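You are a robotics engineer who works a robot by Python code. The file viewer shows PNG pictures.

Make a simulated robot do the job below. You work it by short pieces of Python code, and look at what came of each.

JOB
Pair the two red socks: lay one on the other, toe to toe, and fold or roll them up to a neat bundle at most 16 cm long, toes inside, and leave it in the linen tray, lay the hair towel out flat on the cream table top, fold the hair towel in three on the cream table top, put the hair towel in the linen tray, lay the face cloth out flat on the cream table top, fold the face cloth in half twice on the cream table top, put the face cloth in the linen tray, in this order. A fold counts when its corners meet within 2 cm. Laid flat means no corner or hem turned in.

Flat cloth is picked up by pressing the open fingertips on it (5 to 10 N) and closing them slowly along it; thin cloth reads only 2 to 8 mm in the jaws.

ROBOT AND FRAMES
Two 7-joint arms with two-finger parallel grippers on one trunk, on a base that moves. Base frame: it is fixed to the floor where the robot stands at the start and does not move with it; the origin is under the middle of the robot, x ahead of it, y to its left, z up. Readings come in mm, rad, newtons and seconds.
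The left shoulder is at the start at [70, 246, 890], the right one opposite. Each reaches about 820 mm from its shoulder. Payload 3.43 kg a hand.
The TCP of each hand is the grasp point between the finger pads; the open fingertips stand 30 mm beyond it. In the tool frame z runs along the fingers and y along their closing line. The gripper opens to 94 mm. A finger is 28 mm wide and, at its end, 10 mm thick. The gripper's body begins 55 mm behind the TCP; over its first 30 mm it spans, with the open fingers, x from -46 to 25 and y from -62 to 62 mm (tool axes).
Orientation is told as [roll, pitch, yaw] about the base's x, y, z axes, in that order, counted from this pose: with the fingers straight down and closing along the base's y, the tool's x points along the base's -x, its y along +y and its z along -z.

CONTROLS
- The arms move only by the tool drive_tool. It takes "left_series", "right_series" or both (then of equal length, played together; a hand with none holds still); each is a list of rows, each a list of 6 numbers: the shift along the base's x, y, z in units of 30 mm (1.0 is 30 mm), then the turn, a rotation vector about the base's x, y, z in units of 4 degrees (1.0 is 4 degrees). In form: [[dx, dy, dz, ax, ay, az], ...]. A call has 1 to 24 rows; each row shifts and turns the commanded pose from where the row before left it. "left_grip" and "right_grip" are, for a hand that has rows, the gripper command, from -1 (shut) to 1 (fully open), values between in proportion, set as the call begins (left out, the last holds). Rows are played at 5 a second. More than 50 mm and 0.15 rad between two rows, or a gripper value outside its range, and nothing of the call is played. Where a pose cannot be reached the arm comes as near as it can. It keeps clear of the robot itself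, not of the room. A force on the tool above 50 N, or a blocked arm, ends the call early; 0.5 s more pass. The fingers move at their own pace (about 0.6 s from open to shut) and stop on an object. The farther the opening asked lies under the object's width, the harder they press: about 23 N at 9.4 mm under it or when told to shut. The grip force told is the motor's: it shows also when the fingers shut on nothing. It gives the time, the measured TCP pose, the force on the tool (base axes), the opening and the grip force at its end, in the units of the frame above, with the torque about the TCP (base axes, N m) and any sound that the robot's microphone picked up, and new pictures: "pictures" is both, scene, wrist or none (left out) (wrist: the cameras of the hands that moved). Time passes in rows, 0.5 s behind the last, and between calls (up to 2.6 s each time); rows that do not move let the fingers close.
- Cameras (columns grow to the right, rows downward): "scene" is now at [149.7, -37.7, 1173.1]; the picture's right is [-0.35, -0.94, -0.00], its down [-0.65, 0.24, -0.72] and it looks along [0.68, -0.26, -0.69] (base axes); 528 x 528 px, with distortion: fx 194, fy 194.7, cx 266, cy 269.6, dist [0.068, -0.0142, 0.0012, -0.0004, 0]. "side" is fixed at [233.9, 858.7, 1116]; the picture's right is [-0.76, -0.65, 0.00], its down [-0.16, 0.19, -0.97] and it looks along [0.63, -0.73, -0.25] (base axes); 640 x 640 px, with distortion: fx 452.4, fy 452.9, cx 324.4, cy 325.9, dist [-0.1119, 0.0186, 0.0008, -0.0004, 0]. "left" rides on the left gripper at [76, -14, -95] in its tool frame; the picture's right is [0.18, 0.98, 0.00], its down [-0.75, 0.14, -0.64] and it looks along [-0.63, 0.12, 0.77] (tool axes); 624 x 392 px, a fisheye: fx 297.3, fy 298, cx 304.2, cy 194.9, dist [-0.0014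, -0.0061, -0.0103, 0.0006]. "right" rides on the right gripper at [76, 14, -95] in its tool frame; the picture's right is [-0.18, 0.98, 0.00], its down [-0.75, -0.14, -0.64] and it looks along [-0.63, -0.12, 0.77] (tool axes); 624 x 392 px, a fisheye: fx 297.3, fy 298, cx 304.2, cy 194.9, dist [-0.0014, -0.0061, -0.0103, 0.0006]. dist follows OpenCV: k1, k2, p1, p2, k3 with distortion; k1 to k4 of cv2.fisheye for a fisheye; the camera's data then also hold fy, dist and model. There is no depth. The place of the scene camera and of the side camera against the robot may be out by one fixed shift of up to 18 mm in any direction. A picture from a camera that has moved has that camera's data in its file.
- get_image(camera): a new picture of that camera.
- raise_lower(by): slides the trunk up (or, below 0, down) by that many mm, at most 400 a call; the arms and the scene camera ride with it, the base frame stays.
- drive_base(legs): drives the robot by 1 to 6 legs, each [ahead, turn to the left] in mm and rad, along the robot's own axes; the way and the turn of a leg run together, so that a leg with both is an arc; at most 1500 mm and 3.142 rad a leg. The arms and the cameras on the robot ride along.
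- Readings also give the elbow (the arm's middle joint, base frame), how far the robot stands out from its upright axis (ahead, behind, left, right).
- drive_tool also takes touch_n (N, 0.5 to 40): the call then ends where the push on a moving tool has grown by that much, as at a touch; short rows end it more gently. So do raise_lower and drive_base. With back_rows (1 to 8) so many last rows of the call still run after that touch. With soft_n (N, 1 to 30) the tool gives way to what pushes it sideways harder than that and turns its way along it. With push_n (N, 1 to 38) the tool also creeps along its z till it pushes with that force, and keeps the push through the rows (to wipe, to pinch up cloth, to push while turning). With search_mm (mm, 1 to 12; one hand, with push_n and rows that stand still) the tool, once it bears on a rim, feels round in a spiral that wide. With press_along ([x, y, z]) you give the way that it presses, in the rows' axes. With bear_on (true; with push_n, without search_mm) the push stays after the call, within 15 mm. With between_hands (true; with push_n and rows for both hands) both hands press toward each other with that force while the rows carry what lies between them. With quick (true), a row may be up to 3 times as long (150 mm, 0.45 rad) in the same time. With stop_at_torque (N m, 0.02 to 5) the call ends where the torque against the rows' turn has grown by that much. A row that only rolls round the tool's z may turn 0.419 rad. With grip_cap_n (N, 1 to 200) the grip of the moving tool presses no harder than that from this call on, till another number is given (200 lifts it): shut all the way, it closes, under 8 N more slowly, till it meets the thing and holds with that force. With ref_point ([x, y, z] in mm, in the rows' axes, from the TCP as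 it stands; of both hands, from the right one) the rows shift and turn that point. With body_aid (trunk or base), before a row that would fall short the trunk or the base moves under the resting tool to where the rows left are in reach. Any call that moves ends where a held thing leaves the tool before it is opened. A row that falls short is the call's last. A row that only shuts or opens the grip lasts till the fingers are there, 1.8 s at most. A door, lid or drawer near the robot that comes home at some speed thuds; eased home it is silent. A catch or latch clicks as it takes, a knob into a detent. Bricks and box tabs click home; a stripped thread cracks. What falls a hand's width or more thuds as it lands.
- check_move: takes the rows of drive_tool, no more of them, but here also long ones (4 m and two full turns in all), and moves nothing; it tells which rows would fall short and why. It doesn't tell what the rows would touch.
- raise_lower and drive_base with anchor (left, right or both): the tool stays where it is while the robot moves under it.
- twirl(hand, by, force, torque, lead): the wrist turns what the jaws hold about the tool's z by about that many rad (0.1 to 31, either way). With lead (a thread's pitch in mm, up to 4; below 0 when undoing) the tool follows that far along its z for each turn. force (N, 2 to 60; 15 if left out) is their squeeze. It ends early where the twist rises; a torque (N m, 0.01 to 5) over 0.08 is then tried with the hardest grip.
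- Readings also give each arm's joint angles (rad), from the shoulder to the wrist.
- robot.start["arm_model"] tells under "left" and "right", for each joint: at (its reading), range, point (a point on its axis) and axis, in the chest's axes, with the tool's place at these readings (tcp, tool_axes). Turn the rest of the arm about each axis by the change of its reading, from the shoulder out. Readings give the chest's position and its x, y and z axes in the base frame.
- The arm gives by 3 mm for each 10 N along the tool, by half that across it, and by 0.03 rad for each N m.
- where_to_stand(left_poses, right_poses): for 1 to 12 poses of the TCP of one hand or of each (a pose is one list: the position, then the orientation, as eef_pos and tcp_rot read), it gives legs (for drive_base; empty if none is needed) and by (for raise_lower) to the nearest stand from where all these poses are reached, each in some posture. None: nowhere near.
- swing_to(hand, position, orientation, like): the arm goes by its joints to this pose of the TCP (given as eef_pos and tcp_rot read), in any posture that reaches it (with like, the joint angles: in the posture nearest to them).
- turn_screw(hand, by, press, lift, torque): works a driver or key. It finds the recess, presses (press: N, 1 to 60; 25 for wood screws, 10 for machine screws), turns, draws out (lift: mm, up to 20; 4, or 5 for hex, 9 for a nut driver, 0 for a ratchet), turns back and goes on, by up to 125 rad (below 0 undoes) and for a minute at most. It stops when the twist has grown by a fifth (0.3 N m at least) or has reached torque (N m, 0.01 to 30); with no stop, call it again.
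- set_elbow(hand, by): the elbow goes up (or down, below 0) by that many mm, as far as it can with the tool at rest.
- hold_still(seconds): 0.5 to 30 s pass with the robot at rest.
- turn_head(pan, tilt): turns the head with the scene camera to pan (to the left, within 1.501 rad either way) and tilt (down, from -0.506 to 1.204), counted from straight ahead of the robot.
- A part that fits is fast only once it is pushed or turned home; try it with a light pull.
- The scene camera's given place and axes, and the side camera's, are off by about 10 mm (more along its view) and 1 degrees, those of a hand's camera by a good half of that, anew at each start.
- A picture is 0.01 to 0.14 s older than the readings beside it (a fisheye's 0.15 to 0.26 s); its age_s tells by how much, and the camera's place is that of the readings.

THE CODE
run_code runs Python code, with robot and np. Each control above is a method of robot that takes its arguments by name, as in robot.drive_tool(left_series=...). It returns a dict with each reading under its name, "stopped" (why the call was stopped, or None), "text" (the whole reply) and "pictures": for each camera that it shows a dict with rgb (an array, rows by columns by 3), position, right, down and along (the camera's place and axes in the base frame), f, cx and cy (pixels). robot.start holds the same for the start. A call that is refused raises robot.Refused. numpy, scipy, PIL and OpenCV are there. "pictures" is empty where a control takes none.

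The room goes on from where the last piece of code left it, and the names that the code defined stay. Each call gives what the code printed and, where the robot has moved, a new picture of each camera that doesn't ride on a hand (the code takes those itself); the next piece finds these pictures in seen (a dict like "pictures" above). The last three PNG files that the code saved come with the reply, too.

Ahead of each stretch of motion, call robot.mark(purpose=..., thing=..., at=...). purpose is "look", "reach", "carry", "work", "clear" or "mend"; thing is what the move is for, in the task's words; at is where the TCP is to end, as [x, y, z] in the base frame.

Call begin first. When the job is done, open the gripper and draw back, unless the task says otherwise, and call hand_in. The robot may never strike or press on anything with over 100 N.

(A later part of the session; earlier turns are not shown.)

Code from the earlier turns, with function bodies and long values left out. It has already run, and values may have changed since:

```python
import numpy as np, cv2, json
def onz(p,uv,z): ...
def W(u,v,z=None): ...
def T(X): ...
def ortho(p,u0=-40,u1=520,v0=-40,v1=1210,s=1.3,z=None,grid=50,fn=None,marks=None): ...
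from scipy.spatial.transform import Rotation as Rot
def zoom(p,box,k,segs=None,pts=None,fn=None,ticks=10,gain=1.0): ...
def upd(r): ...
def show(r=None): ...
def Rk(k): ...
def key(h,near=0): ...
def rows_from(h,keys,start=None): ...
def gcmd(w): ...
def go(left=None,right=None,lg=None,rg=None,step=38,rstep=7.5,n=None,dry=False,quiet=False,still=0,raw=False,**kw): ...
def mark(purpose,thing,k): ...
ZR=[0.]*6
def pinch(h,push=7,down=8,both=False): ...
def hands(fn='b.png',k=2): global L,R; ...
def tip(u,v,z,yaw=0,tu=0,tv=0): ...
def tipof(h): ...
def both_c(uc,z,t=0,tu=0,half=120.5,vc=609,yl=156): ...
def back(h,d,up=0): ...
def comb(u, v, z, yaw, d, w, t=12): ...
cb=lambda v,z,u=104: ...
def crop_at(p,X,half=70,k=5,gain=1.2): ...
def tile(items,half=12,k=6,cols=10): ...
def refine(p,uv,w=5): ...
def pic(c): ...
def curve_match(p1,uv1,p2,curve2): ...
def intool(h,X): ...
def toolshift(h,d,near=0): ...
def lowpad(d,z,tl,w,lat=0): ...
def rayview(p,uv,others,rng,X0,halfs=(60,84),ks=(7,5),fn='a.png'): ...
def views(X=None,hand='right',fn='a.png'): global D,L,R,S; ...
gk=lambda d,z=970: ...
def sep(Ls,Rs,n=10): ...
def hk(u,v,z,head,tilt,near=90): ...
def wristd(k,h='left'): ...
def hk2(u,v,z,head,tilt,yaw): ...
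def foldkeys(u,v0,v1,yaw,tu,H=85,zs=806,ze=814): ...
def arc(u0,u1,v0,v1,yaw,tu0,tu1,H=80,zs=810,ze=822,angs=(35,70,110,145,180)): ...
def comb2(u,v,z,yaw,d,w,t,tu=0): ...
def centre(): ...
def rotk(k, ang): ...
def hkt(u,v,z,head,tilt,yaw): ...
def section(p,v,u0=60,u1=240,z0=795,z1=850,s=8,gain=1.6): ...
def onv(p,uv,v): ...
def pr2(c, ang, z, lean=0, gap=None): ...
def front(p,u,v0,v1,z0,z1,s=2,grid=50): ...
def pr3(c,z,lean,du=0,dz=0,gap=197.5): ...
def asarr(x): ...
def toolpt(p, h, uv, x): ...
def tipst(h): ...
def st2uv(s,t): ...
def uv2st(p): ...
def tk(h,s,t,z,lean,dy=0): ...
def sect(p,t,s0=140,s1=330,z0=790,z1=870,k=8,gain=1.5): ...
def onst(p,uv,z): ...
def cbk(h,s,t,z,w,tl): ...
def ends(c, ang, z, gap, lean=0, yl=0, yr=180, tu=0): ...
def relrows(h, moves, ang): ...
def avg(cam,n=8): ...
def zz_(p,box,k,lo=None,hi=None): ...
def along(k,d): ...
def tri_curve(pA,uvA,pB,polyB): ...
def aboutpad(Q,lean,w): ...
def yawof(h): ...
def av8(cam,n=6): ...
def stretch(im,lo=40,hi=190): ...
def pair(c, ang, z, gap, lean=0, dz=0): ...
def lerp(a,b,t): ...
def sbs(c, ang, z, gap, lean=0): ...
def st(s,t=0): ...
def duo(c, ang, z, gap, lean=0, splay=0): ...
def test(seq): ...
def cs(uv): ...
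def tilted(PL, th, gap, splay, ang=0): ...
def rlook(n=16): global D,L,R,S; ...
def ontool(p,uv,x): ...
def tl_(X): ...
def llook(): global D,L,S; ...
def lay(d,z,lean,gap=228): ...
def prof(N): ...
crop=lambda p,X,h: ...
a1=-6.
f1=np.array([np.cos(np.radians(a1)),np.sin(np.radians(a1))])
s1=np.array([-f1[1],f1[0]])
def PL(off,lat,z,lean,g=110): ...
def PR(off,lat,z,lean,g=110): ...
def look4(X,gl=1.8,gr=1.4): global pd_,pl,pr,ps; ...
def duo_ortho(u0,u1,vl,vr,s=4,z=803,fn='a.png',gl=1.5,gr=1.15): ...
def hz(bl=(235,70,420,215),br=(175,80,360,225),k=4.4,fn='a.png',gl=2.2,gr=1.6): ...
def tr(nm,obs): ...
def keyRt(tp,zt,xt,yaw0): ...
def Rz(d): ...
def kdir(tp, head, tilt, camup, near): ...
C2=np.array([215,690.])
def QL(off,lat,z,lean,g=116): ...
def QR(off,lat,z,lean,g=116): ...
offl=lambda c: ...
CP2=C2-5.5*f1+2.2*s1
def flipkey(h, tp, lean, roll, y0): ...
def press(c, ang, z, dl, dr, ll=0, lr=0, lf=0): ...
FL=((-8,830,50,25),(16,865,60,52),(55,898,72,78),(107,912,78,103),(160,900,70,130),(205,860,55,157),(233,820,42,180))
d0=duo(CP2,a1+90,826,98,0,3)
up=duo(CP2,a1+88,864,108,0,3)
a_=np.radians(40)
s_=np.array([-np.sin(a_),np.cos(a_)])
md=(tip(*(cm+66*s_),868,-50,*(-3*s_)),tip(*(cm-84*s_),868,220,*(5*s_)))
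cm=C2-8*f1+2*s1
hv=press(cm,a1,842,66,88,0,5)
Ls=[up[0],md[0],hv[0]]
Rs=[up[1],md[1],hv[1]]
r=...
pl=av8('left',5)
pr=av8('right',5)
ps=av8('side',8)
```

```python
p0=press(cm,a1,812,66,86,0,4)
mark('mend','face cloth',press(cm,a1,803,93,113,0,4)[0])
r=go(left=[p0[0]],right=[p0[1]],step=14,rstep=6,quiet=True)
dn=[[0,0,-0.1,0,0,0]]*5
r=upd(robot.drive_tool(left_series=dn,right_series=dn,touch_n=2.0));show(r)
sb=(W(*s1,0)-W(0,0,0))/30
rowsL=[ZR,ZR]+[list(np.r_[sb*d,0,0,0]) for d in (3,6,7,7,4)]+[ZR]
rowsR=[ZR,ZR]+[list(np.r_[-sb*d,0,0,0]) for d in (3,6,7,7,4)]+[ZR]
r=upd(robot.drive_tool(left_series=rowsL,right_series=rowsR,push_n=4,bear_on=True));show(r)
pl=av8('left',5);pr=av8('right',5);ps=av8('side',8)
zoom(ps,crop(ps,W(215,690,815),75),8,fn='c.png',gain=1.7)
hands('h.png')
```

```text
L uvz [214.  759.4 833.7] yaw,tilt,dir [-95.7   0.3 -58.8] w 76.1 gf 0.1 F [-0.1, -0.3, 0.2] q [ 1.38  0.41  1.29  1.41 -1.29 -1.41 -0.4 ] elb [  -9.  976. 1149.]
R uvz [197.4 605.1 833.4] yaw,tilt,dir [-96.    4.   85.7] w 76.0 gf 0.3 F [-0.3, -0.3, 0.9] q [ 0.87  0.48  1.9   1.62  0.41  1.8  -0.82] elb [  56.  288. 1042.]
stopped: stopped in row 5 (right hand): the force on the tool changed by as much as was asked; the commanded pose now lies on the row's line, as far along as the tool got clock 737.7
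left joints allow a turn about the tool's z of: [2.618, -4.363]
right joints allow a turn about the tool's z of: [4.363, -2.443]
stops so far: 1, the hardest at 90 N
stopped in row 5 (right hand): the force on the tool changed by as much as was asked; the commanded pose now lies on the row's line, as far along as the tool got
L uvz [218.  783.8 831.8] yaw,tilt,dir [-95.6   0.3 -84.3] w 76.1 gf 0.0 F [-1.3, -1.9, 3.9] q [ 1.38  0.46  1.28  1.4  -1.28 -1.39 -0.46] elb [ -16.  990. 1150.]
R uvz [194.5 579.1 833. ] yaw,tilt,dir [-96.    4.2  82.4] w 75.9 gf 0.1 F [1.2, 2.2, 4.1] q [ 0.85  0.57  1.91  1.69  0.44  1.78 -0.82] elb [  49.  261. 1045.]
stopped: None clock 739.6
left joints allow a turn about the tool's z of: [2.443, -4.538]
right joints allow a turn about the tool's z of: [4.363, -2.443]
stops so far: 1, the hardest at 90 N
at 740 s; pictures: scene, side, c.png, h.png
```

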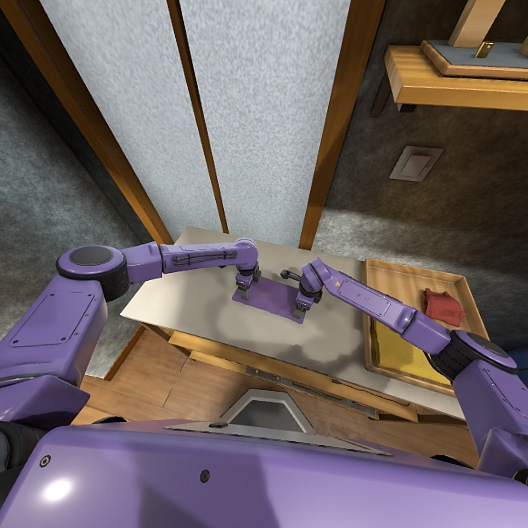

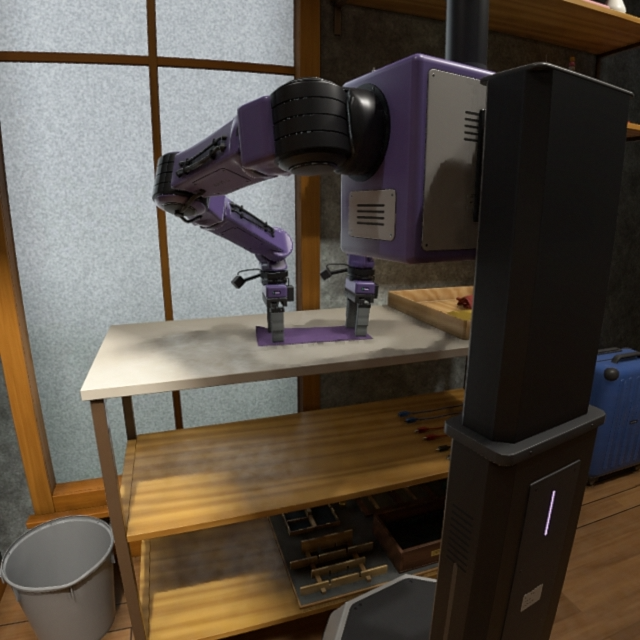

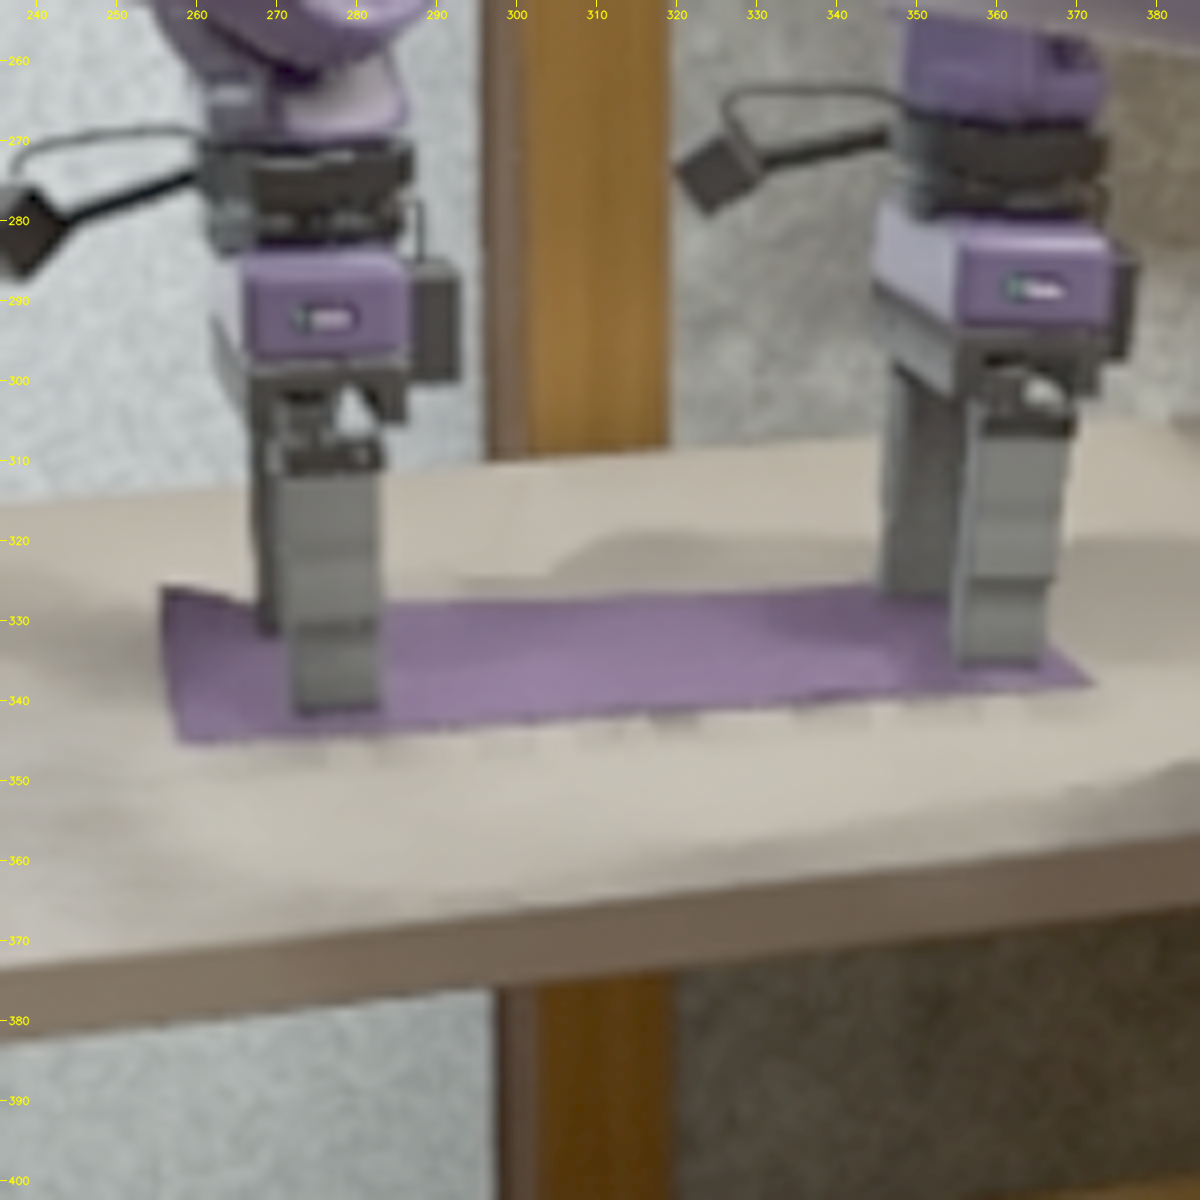

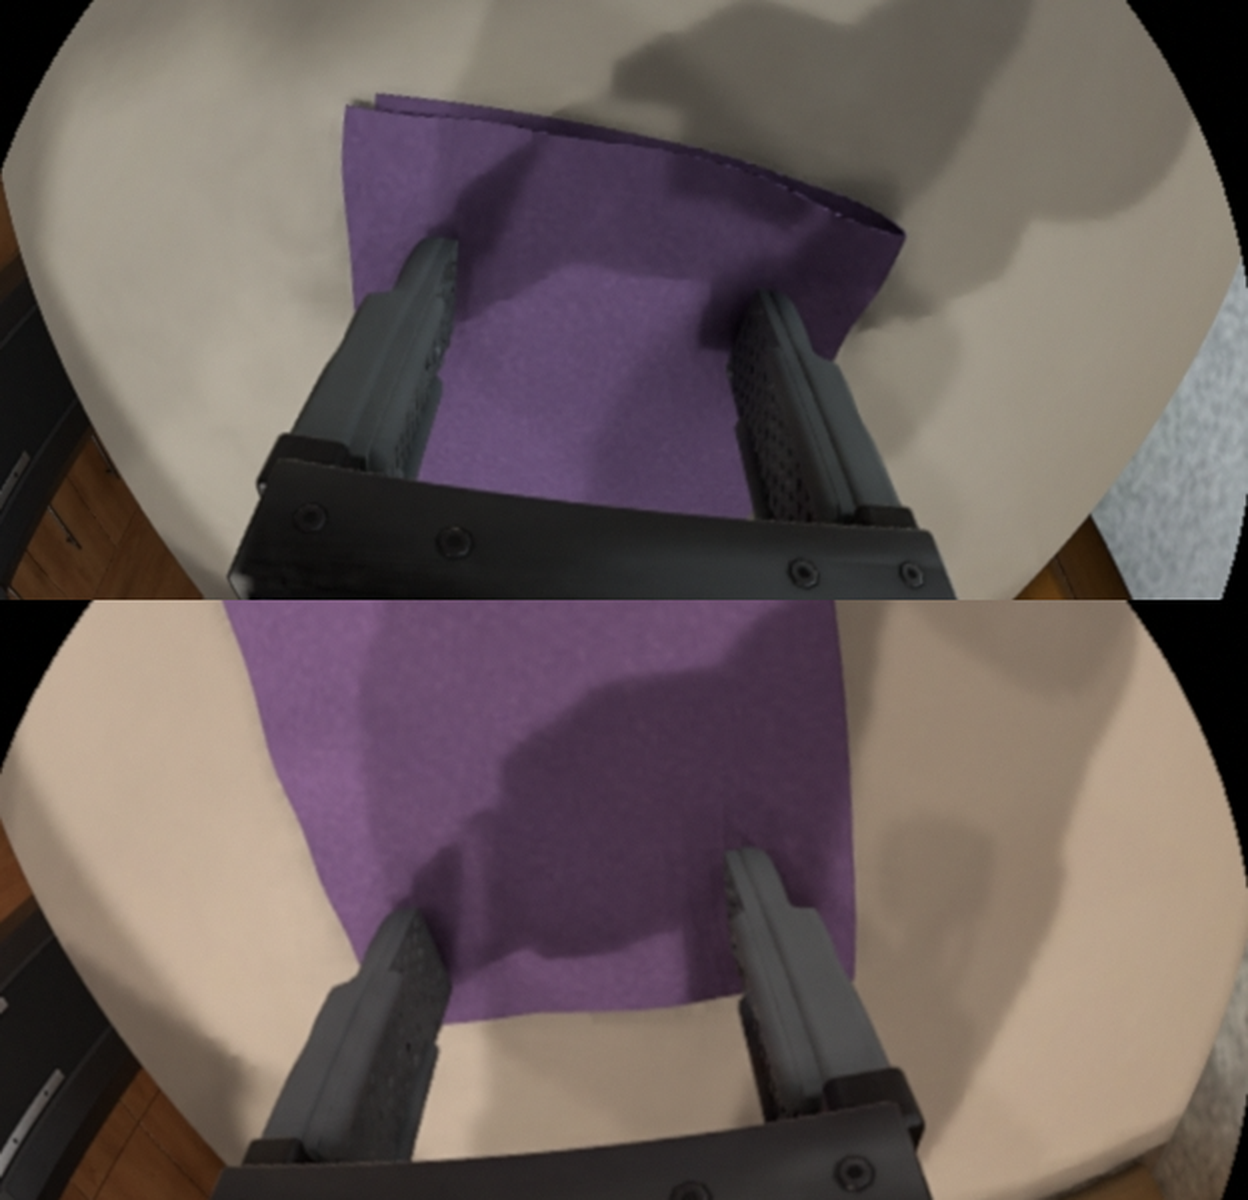

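```python
for nm,p,px,z in (('L top',pl,(173,52.5),806),('L low',pl,(188,47),802),('L fold',pl,(452.5,117),812),('L hem mid',pl,(178,152),804),('R fold',pr,(427.5,190),808),('R end',pr,(223,211.5),804),('R end2',pr,(360,199),804),('R hem',pr,(178,178),804),('R hem2',pr,(112,2),804),('R fold2',pr,(417,2),808)):
    c=np.ravel(T(onz(p,px,z)));print(nm,c.round(1),np.round(offl(c),1))
for h,n in (('left',-96),('right',264)):
    t=along(key(h,n),30);print(h,t.round(1),np.round(offl(t),1))
pc=av8('scene',10)
ortho(pc,100,330,520,870,3.5,803,fn='a.png',grid=20)
```

```text
L top [154.8 837.3 806. ] [-75.3 140.2]
L low [160.8 838.7 802. ] [-69.4 142.2]
L fold [287.6 819.2 812. ] [ 58.7 136.1]
L hem mid [150.  782.4 804. ] [-74.3  85.1]
R fold [261.4 548.6 808. ] [  61.  -135.8]
R end [148.8 563.  804. ] [ -52.5 -133.3]
R end2 [224.5 550.2 804. ] [  24.1 -138.1]
R hem [133.8 591.1 804. ] [ -70.4 -106.8]
R hem2 [142.5 690.8 804. ] [-72.2  -6.8]
R fold2 [268.5 642.7 808. ] [ 58.1 -41.5]
left [ 2.180e+02  7.836e+02  8.018e+02 -9.560e+01  0.000e+00 -3.000e-01] [-6.8 93.4]
right [1.948e+02 5.813e+02 8.031e+02 2.640e+02 6.000e-01 4.200e+00] [  -8.7 -110.2]
at 740 s; pictures: a.png
```

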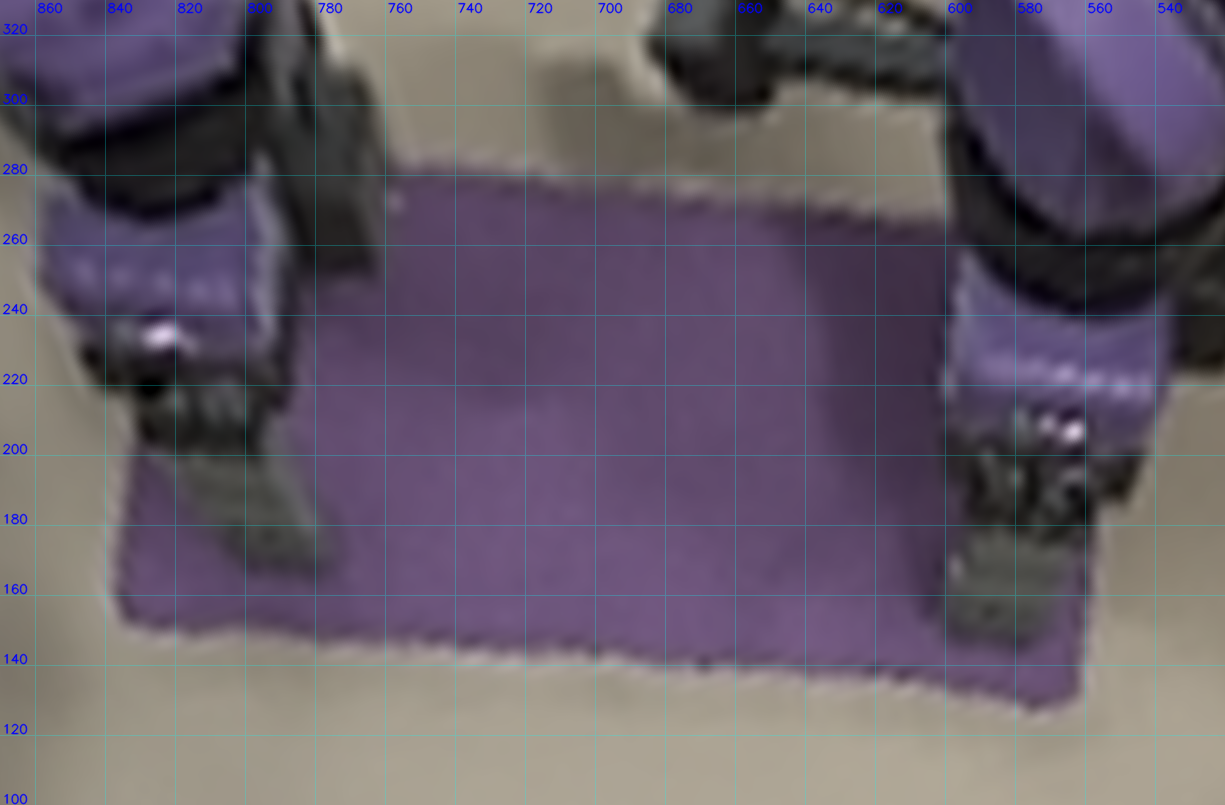

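```python
cS0=C2-6.5*f1+2*s1
kL0=key('left',-96);kR0=key('right',264)
def rig(k,c0,c1,th):
    t_=np.radians(th);M=np.array([[np.cos(t_),-np.sin(t_)],[np.sin(t_),np.cos(t_)]])
    return np.r_[c1+M@(k[:2]-c0),k[2],k[3]+th,M@k[4:]]
def sl(t):
    c=np.array([cS0[0]+(109-cS0[0])*t**1.6,cS0[1]+(735-cS0[1])*t]);th=96*t
    return rig(kL0,cS0,c,th),rig(kR0,cS0,c,th)
sm=lambda x:x*x*(3-2*x)
full=[sl(t) for t in np.linspace(0,1,13)[1:]]
print(test(full))
ts=0.5*np.array([sm(x)*0.5+0.5*x for x in np.linspace(0,1,15)[1:]])
seq=[sl(t) for t in ts]
rl=rows_from('left',[a for a,b in seq]);rr_=rows_from('right',[b for a,b in seq])
print(np.round(rl,2)[[0,1,6,-1]],np.round(rr_,2)[[0,1,6,-1]])
```

```text
every row is in reach
[[-0.08  0.09  0.   -0.    0.    0.52]
 [-0.12  0.12  0.    0.   -0.    0.67]
 [-0.27  0.16  0.   -0.    0.    1.07]
 [-0.16  0.04  0.   -0.   -0.    0.52]] [[ 0.12 -0.05  0.    0.   -0.    0.52]
 [ 0.15 -0.06  0.   -0.   -0.    0.67]
 [ 0.22  0.03  0.    0.    0.    1.07]
 [ 0.09  0.09  0.    0.    0.    0.52]]
at 740 s; pictures: scene, side
```

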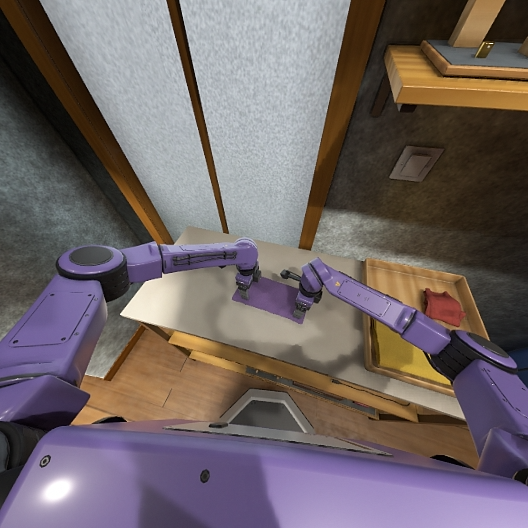

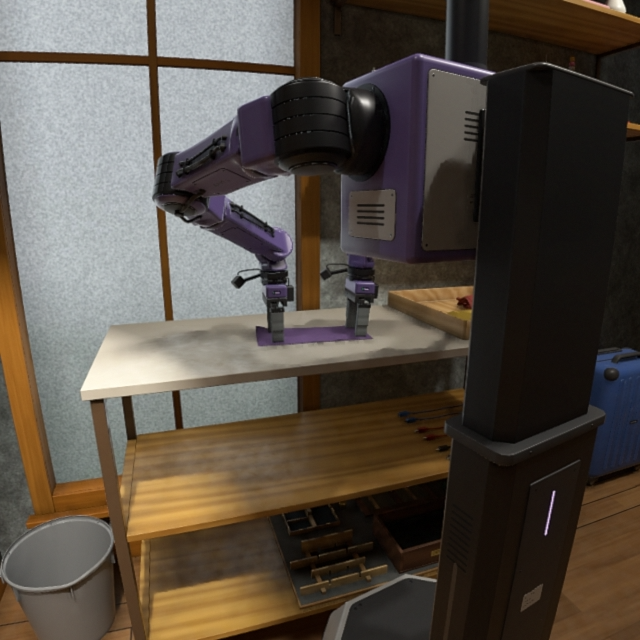

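```python
def slide(t0,t1,n,push=4):
    ts=t0+(t1-t0)*np.array([sm(x)*0.5+0.5*x for x in np.linspace(0,1,n+1)])
    out={}
    for i,h in enumerate(('left','right')):
        ks_=[sl(t)[i] for t in ts];rows=[]
        for a,b in zip(ks_[:-1],ks_[1:]):
            rv=Rot.from_matrix(Rk(b)@Rk(a).T).as_rotvec()
            rows.append([float(x) for x in np.r_[(W(*b[:3])-W(*a[:3]))/30,np.degrees(rv)/4]])
        out[h+'_series']=rows
    r=upd(robot.drive_tool(**out,push_n=push,bear_on=True));show(r);return r
mark('work','face cloth',sl(1)[0])
r=slide(0,0.25,7)
pl=av8('left',5);pr=av8('right',5)
hands('h.png')
```

```text
L uvz [168.8 791.1 831.4] yaw,tilt,dir [-71.9   0.5 -51.3] w 75.9 gf 0.1 F [1.4, -0.8, 4.6] q [ 1.46  0.57  1.18  1.64 -1.34 -1.32  0.06] elb [ -30. 1020. 1169.]
R uvz [230.6 592.5 833.2] yaw,tilt,dir [-72.    3.7 110.7] w 75.9 gf 0.0 F [-0.1, -0.8, 2.8] q [ 0.98  0.48  1.82  1.49  0.58  1.72 -1.28] elb [  70.  289. 1068.]
stopped: None clock 741.7
left joints allow a turn about the tool's z of: [2.967, -4.189]
right joints allow a turn about the tool's z of: [4.887, -1.92]
stops so far: 1, the hardest at 90 N
at 742 s; pictures: scene, side, h.png
```

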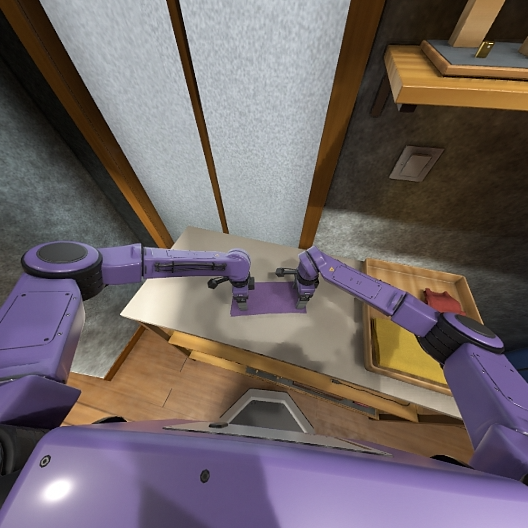

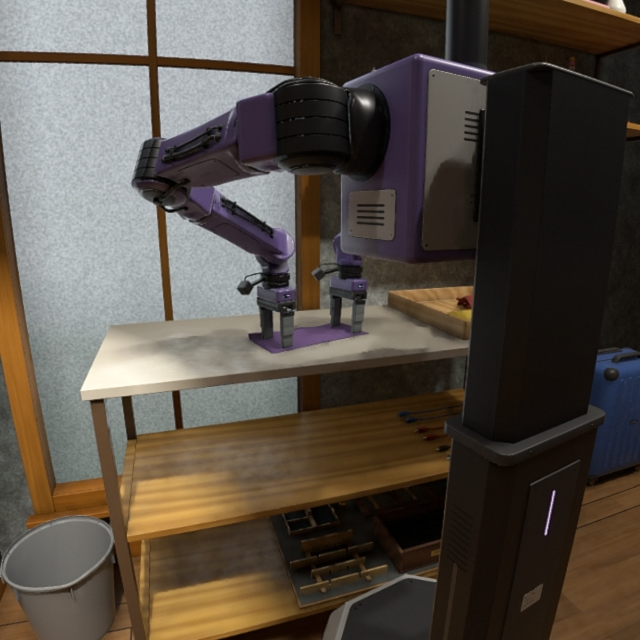

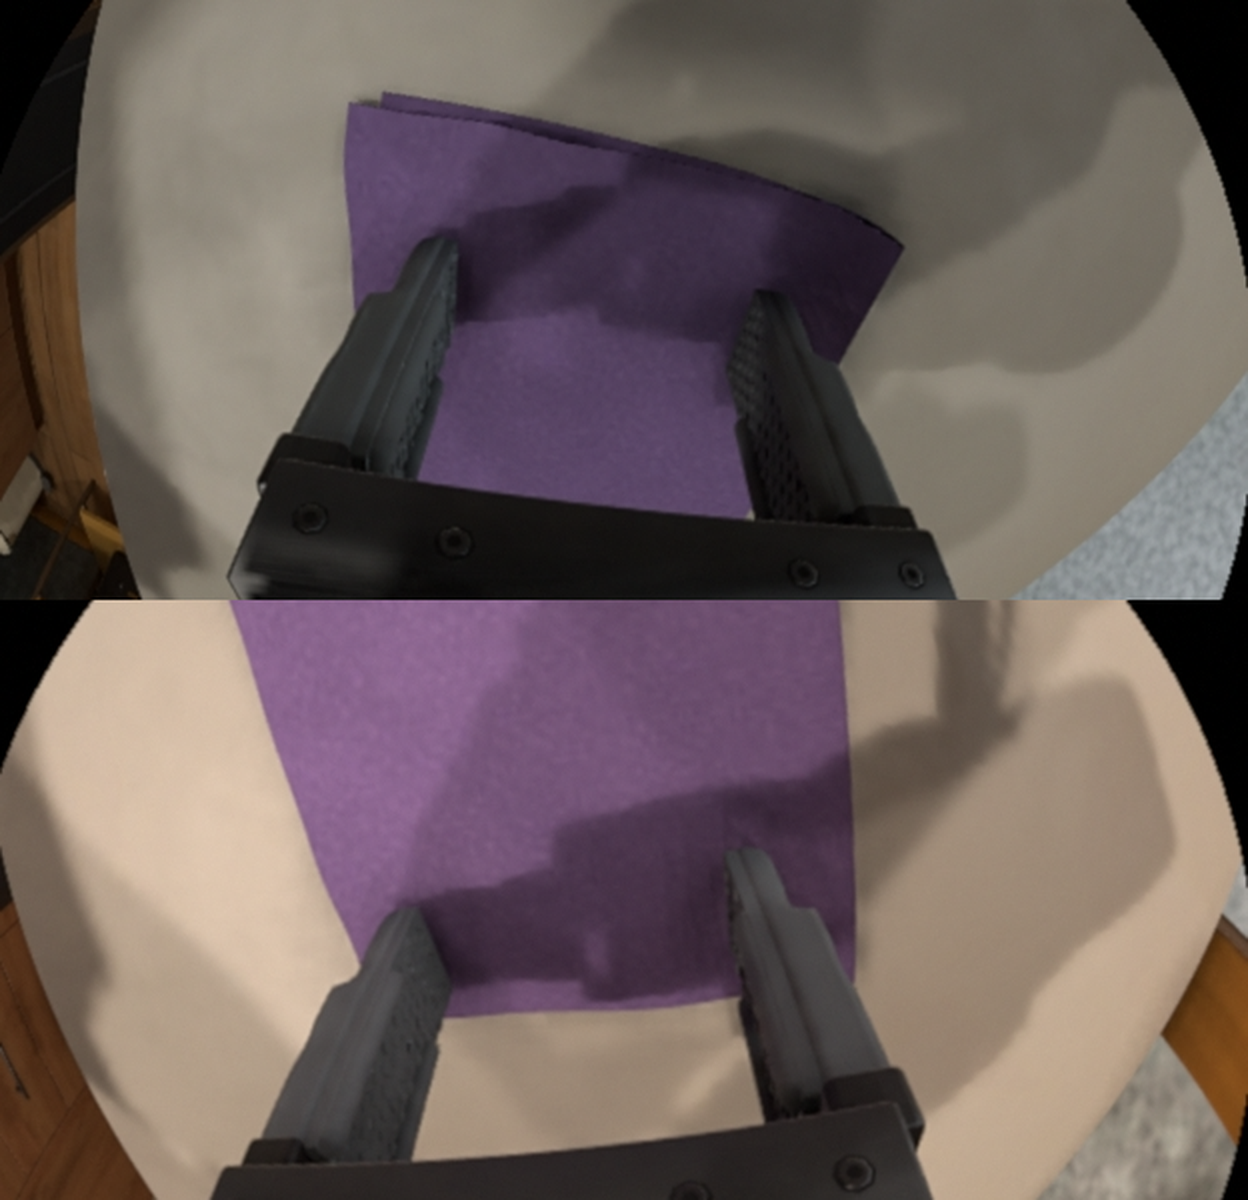

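```python
r=slide(0.25,0.88,17)
pl=av8('left',6);pr=av8('right',5)
hands('h.png')
ortho(pl,-60,110,620,840,5,800,fn='a.png',grid=20)
```

```text
L uvz [ 38.5 750.7 831.7] yaw,tilt,dir [-11.5   0.3 -75. ] w 76.2 gf 0.0 F [0.9, 0.3, 2.6] q [ 1.58  0.61  0.96  2.11 -1.57 -1.23  1.55] elb [ -35. 1030. 1198.]
R uvz [238.7 703.  833.7] yaw,tilt,dir [-11.5   3.7 170.3] w 75.9 gf 0.0 F [-0.7, -1.2, 3.5] q [ 1.18  0.06  1.59  1.    0.81  1.65 -2.3 ] elb [  92.  417. 1102.]
stopped: None clock 745.8
left joints allow a turn about the tool's z of: [4.538, -1.396]
right joints allow a turn about the tool's z of: [5.76, -0.698]
stops so far: 1, the hardest at 90 N
at 746 s; pictures: scene, side, h.png, a.png
```

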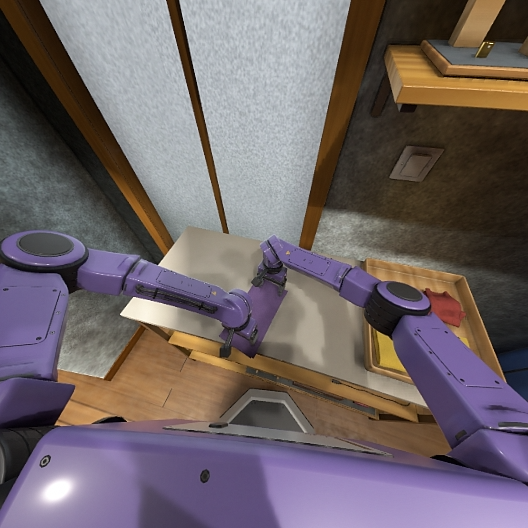

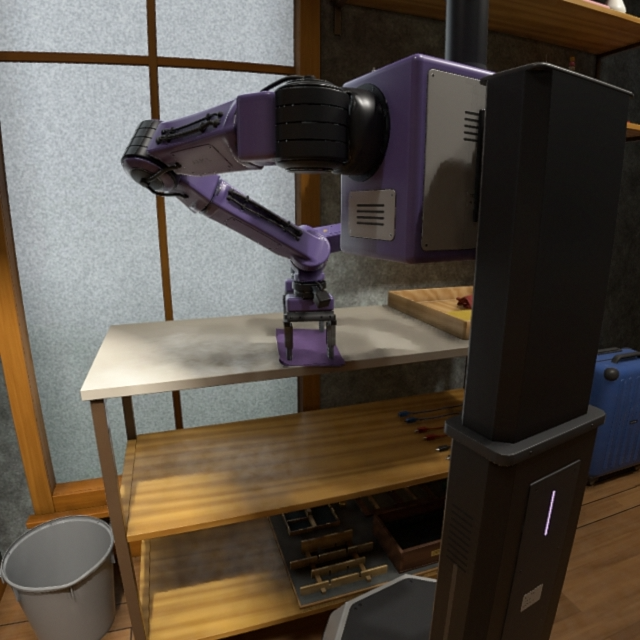

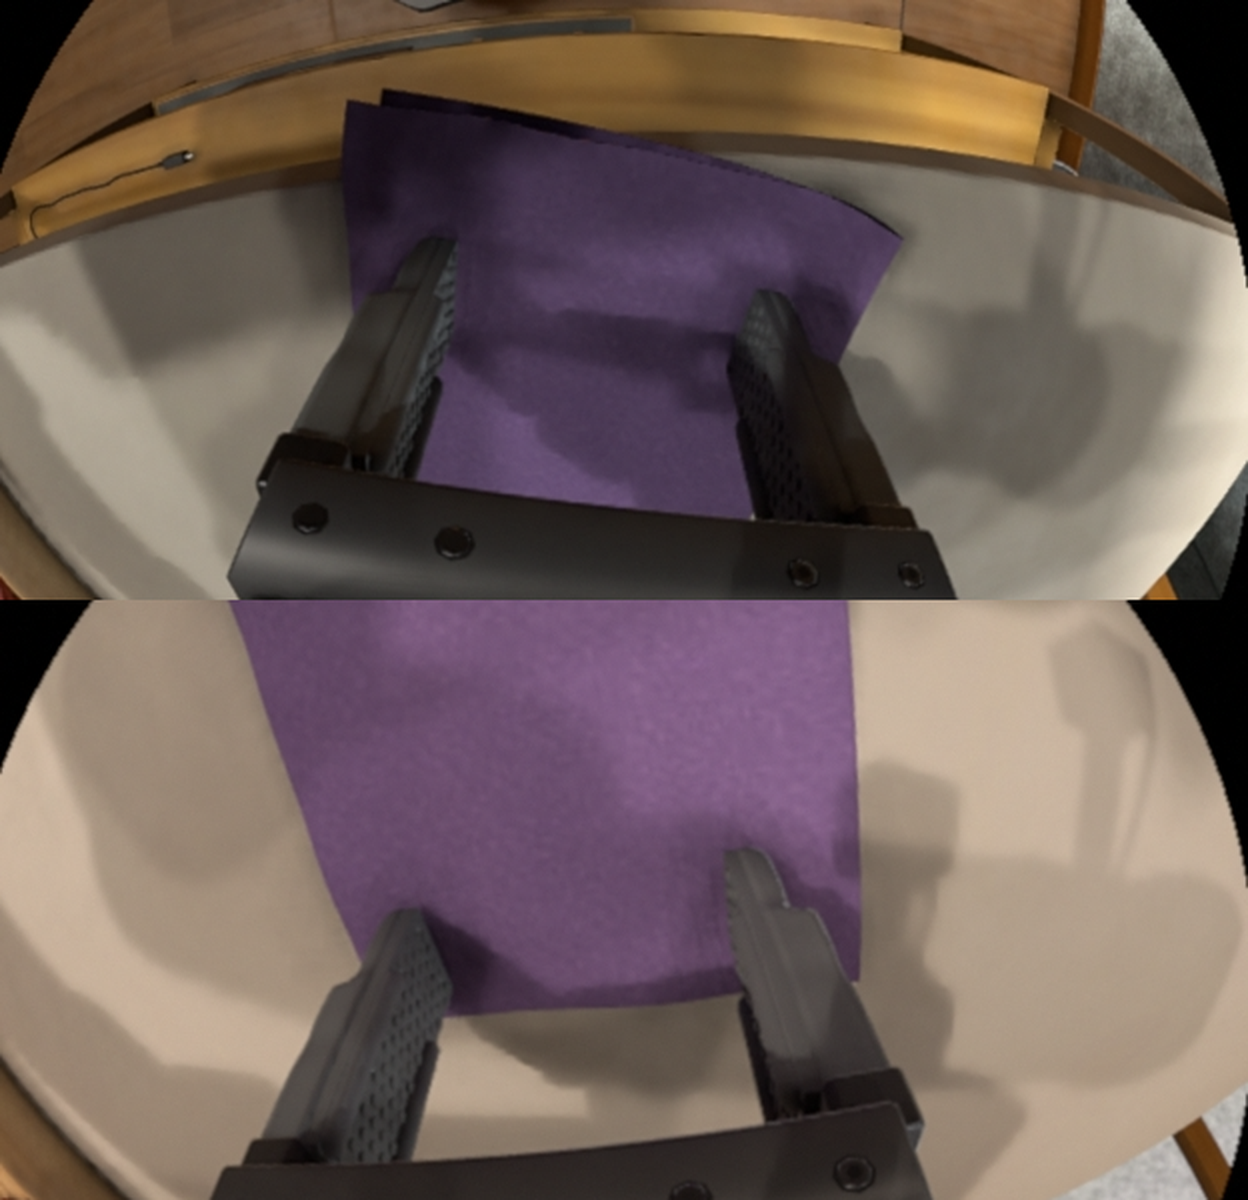

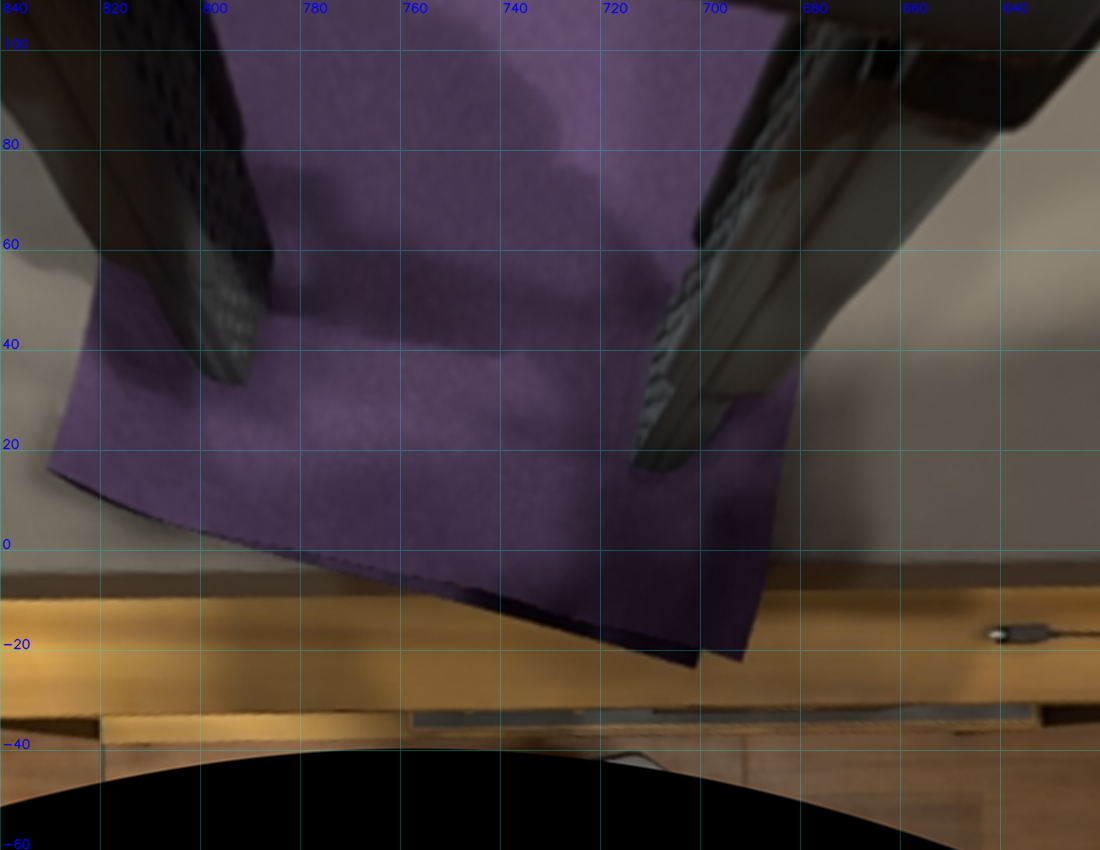

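```python
kL0=key('left',0);kR0=key('right',360)
cA=along(kL0,30)[:2]
def sl(t):
    c=cA+(np.array([13.5,739])-cA)*t
    return rig(kL0,cA,c,13.6*t),rig(kR0,cA,c,13.6*t)
tx=test([sl(0.5),sl(1)]);print(tx)
if 'every row' in tx:
    mark('work','face cloth',sl(1)[0])
    r=slide(0,1,6)
pl=av8('left',6);pr=av8('right',5);ps=av8('side',10)
hands('h.png')
ortho(pl,-60,110,620,840,5,800,fn='a.png',grid=20)
zoom(ps,crop(ps,W(20,739,800),50),11,fn='c.png',gain=1.7)
```

```text
every row is in reach
L uvz [ 12.6 738.  831.7] yaw,tilt,dir [  2.1   0.4 -24.5] w 76.2 gf 0.1 F [1.2, 0.4, 5.5] q [ 1.58  0.57  0.93  2.17 -1.62 -1.24  1.9 ] elb [ -30. 1024. 1198.]
R uvz [219.8 740.2 833.1] yaw,tilt,dir [   2.     3.8 -175.4] w 75.7 gf 0.1 F [0.1, -1.8, 3.1] q [ 1.2  -0.06  1.54  0.9   0.84  1.65 -2.5 ] elb [  83.  452. 1104.]
stopped: None clock 747.7
left joints allow a turn about the tool's z of: [4.887, -1.047]
right joints allow a turn about the tool's z of: [5.934, -0.524]
stops so far: 1, the hardest at 90 N
at 748 s; pictures: scene, side, h.png, a.png, c.png
```

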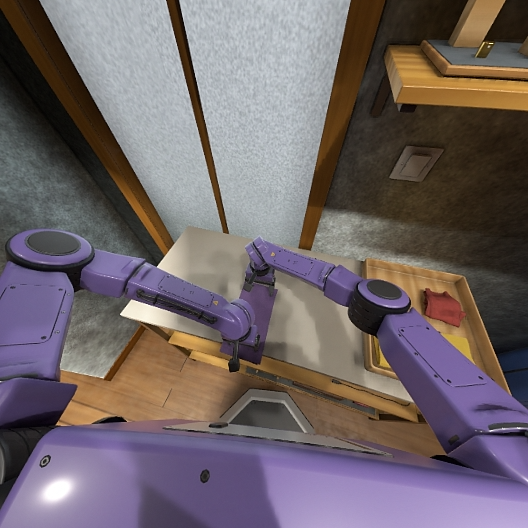

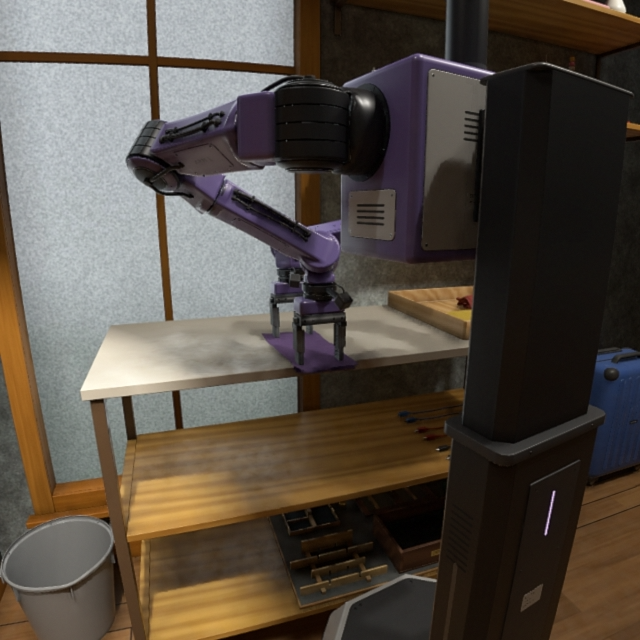

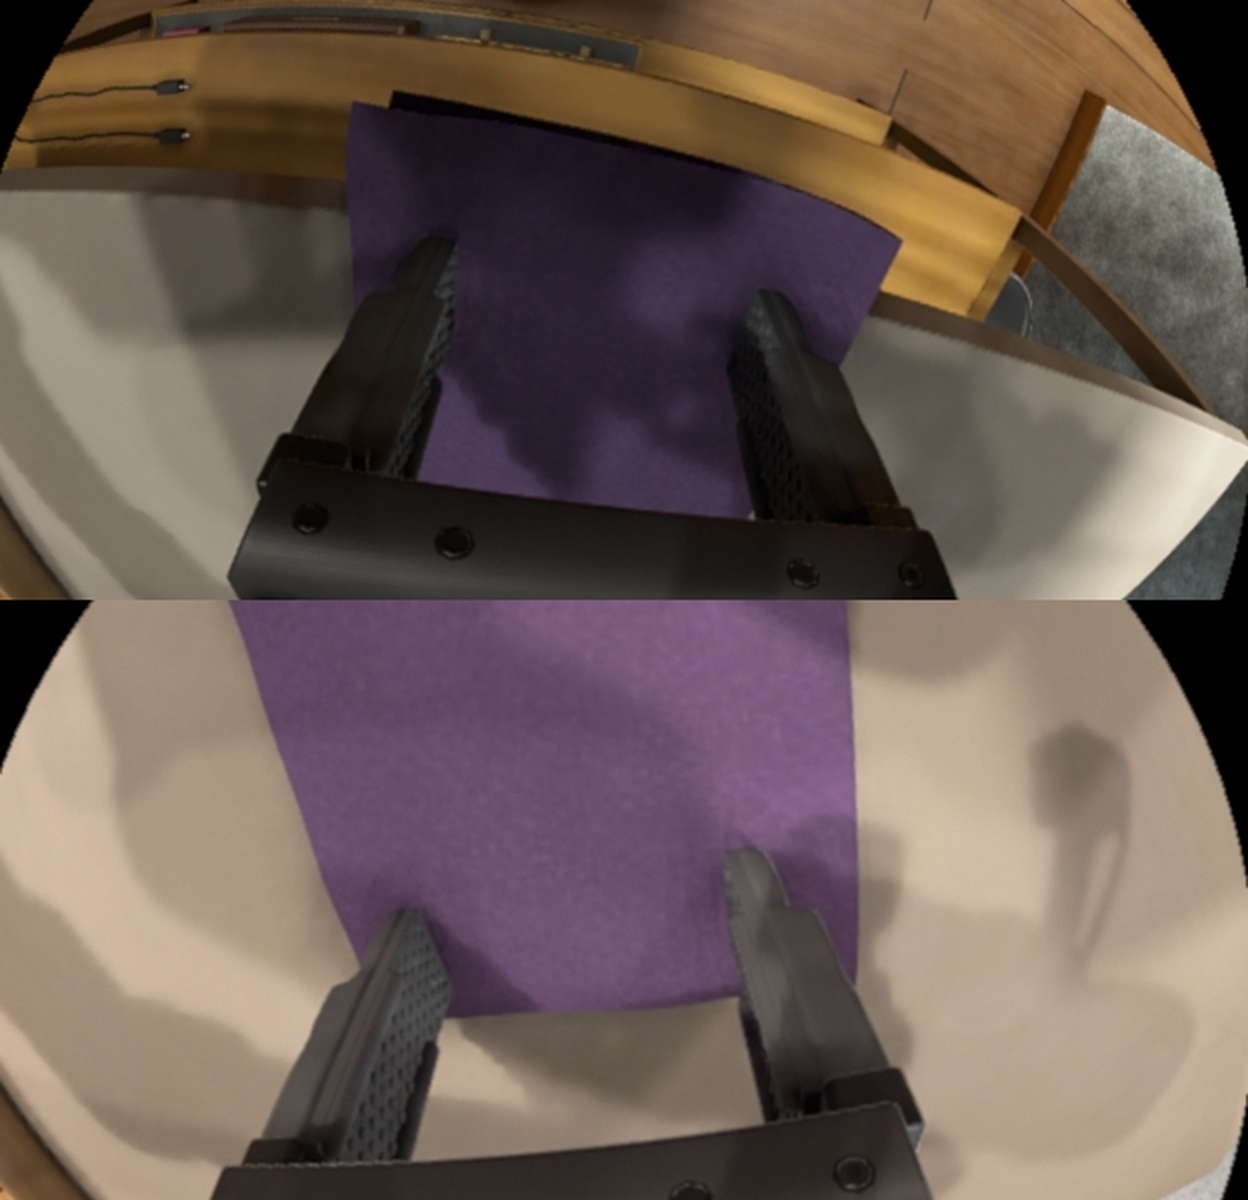

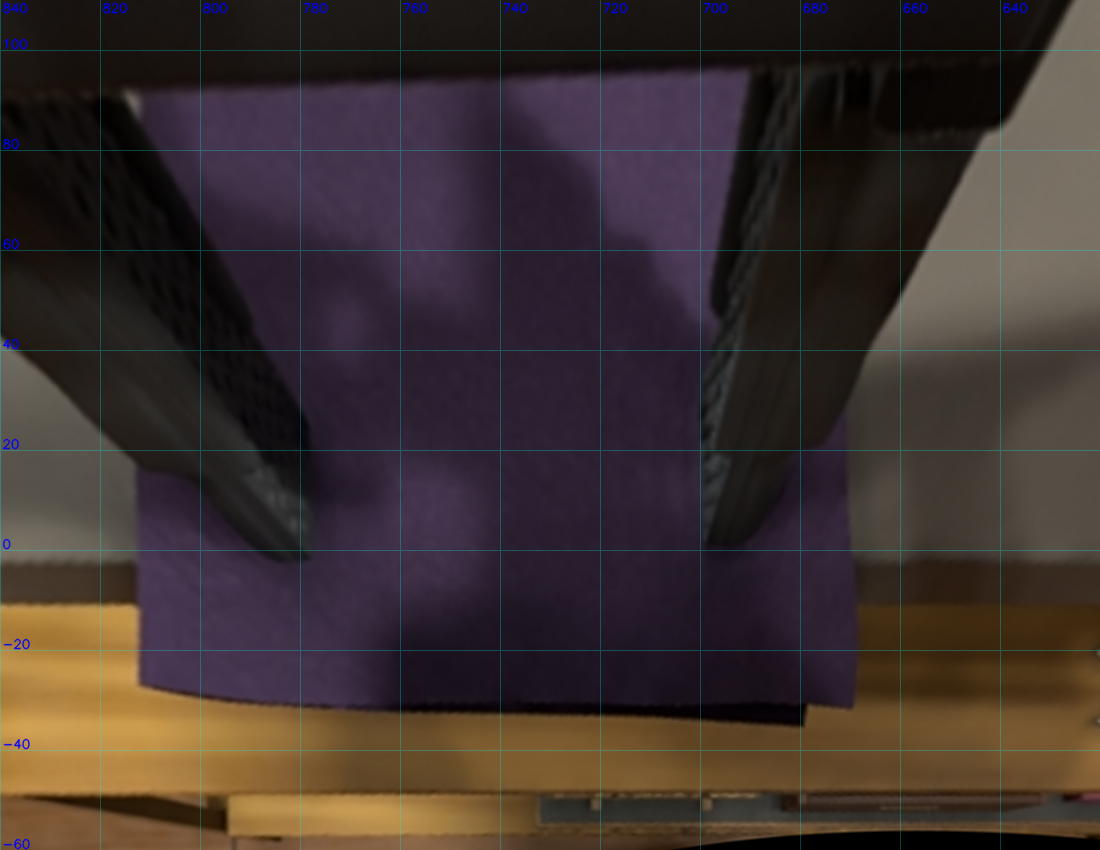

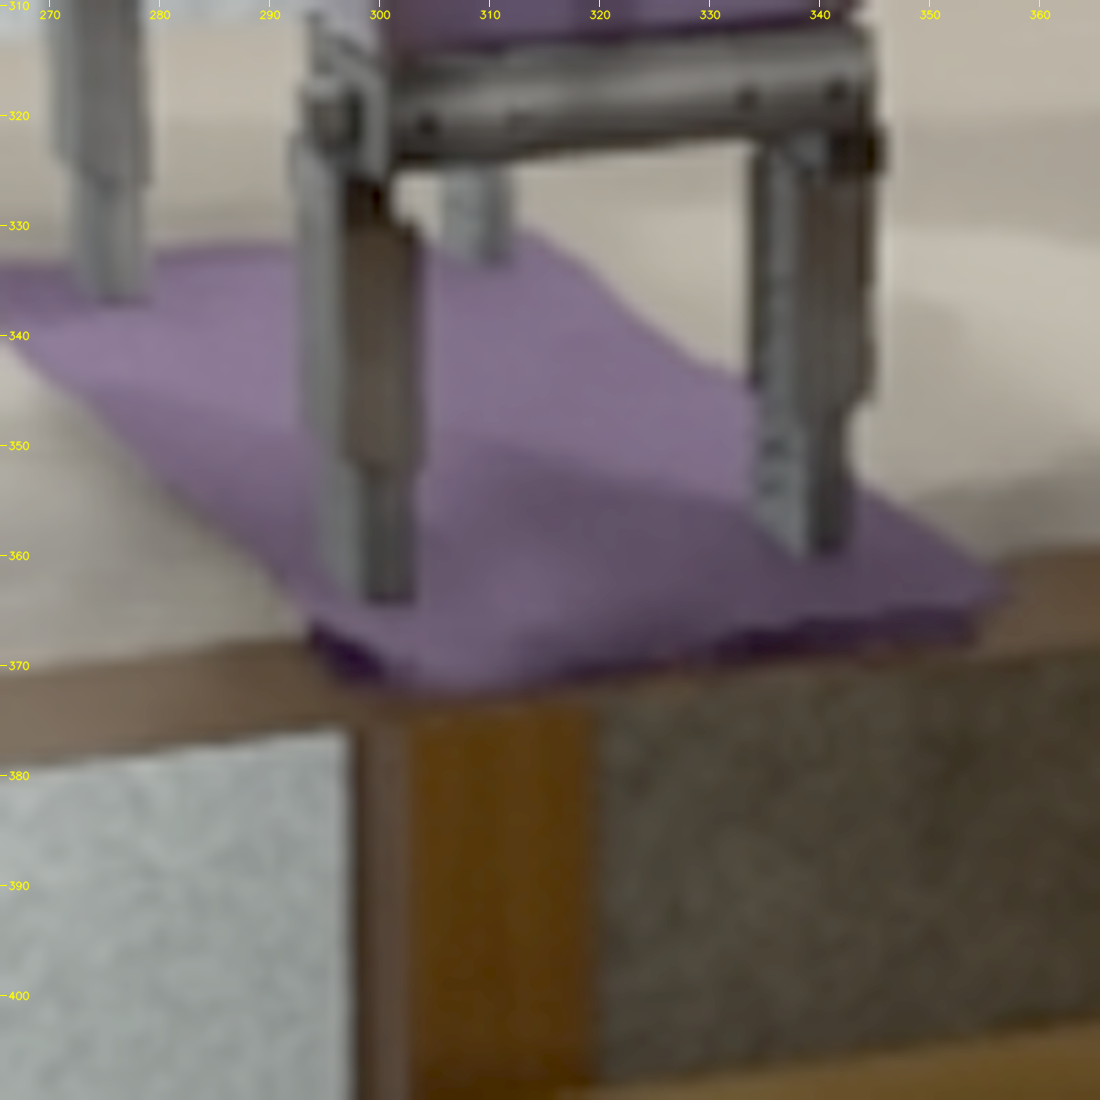

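```python
for nm,p,px,z in (('far fold',pr,(428,190),806),('far end',pr,(223,208),803),('far end2',pr,(360,198),803),('far hem',pr,(179,179),803),('mid hem',pr,(115,2),803),('mid fold',pr,(423,2),806)):
    print(nm,np.ravel(T(onz(p,px,z))).round(1))
FK=lambda h,u,v,z,l,ro=0: flipkey(h,(u,v,z),l,ro,0 if h=='left' else 360)
Ls=[FK('left',11,741,832,2),FK('left',-2,768,858,14),FK('left',-21,812,860,34),FK('left',-22,836,830,50)]
Rs=[FK('right',214,737,835,4),FK('right',120,690,868,18),FK('right',-14,656,864,35),FK('right',-22,646,830,50)]
r=go(left=Ls,right=Rs,dry=True,step=22,rstep=6)
if 'every row' in r['text']:
    mark('reach','face cloth',FK('left',-22,791,802,50))
    r=go(left=Ls,right=Rs,step=22,rstep=6)
pl=av8('left',6);pr=av8('right',6);ps=av8('side',10)
hands('h.png')
zoom(ps,crop(ps,W(-20,739,810),75),8,fn='c.png',gain=1.7)
```

```text
far fold [240.5 812.3 806. ]
far end [238.9 699.2 803. ]
far end2 [242.7 775.  803. ]
far hem [216.2 680.  803. ]
mid hem [116.6 676.6 803. ]
mid fold [145.8 808.4 806. ]
18 rows: every row is in reach
L uvz [-20.9 860.1 848.9] yaw,tilt,dir [ -0.   49.7 -90.3] w 76.5 gf 0.0 F [0.3, 0.2, -0.2] q [ 1.46  1.42  0.9   2.06 -0.6  -0.86 -0.03] elb [-246. 1133. 1182.]
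R uvz [-21.7 623.9 848.5] yaw,tilt,dir [ 0.2 50.1 90.2] w 75.6 gf 0.0 F [-0.7, -0.2, 0.5] q [ 0.55  0.99  1.63  2.32  0.44  0.6  -1.7 ] elb [ -36.  154. 1052.]
stopped: None clock 751.8
left joints allow a turn about the tool's z of: [2.967, -4.363]
right joints allow a turn about the tool's z of: [5.585, -3.84]
stops so far: 1, the hardest at 90 N
at 752 s; pictures: scene, side, h.png, c.png
```

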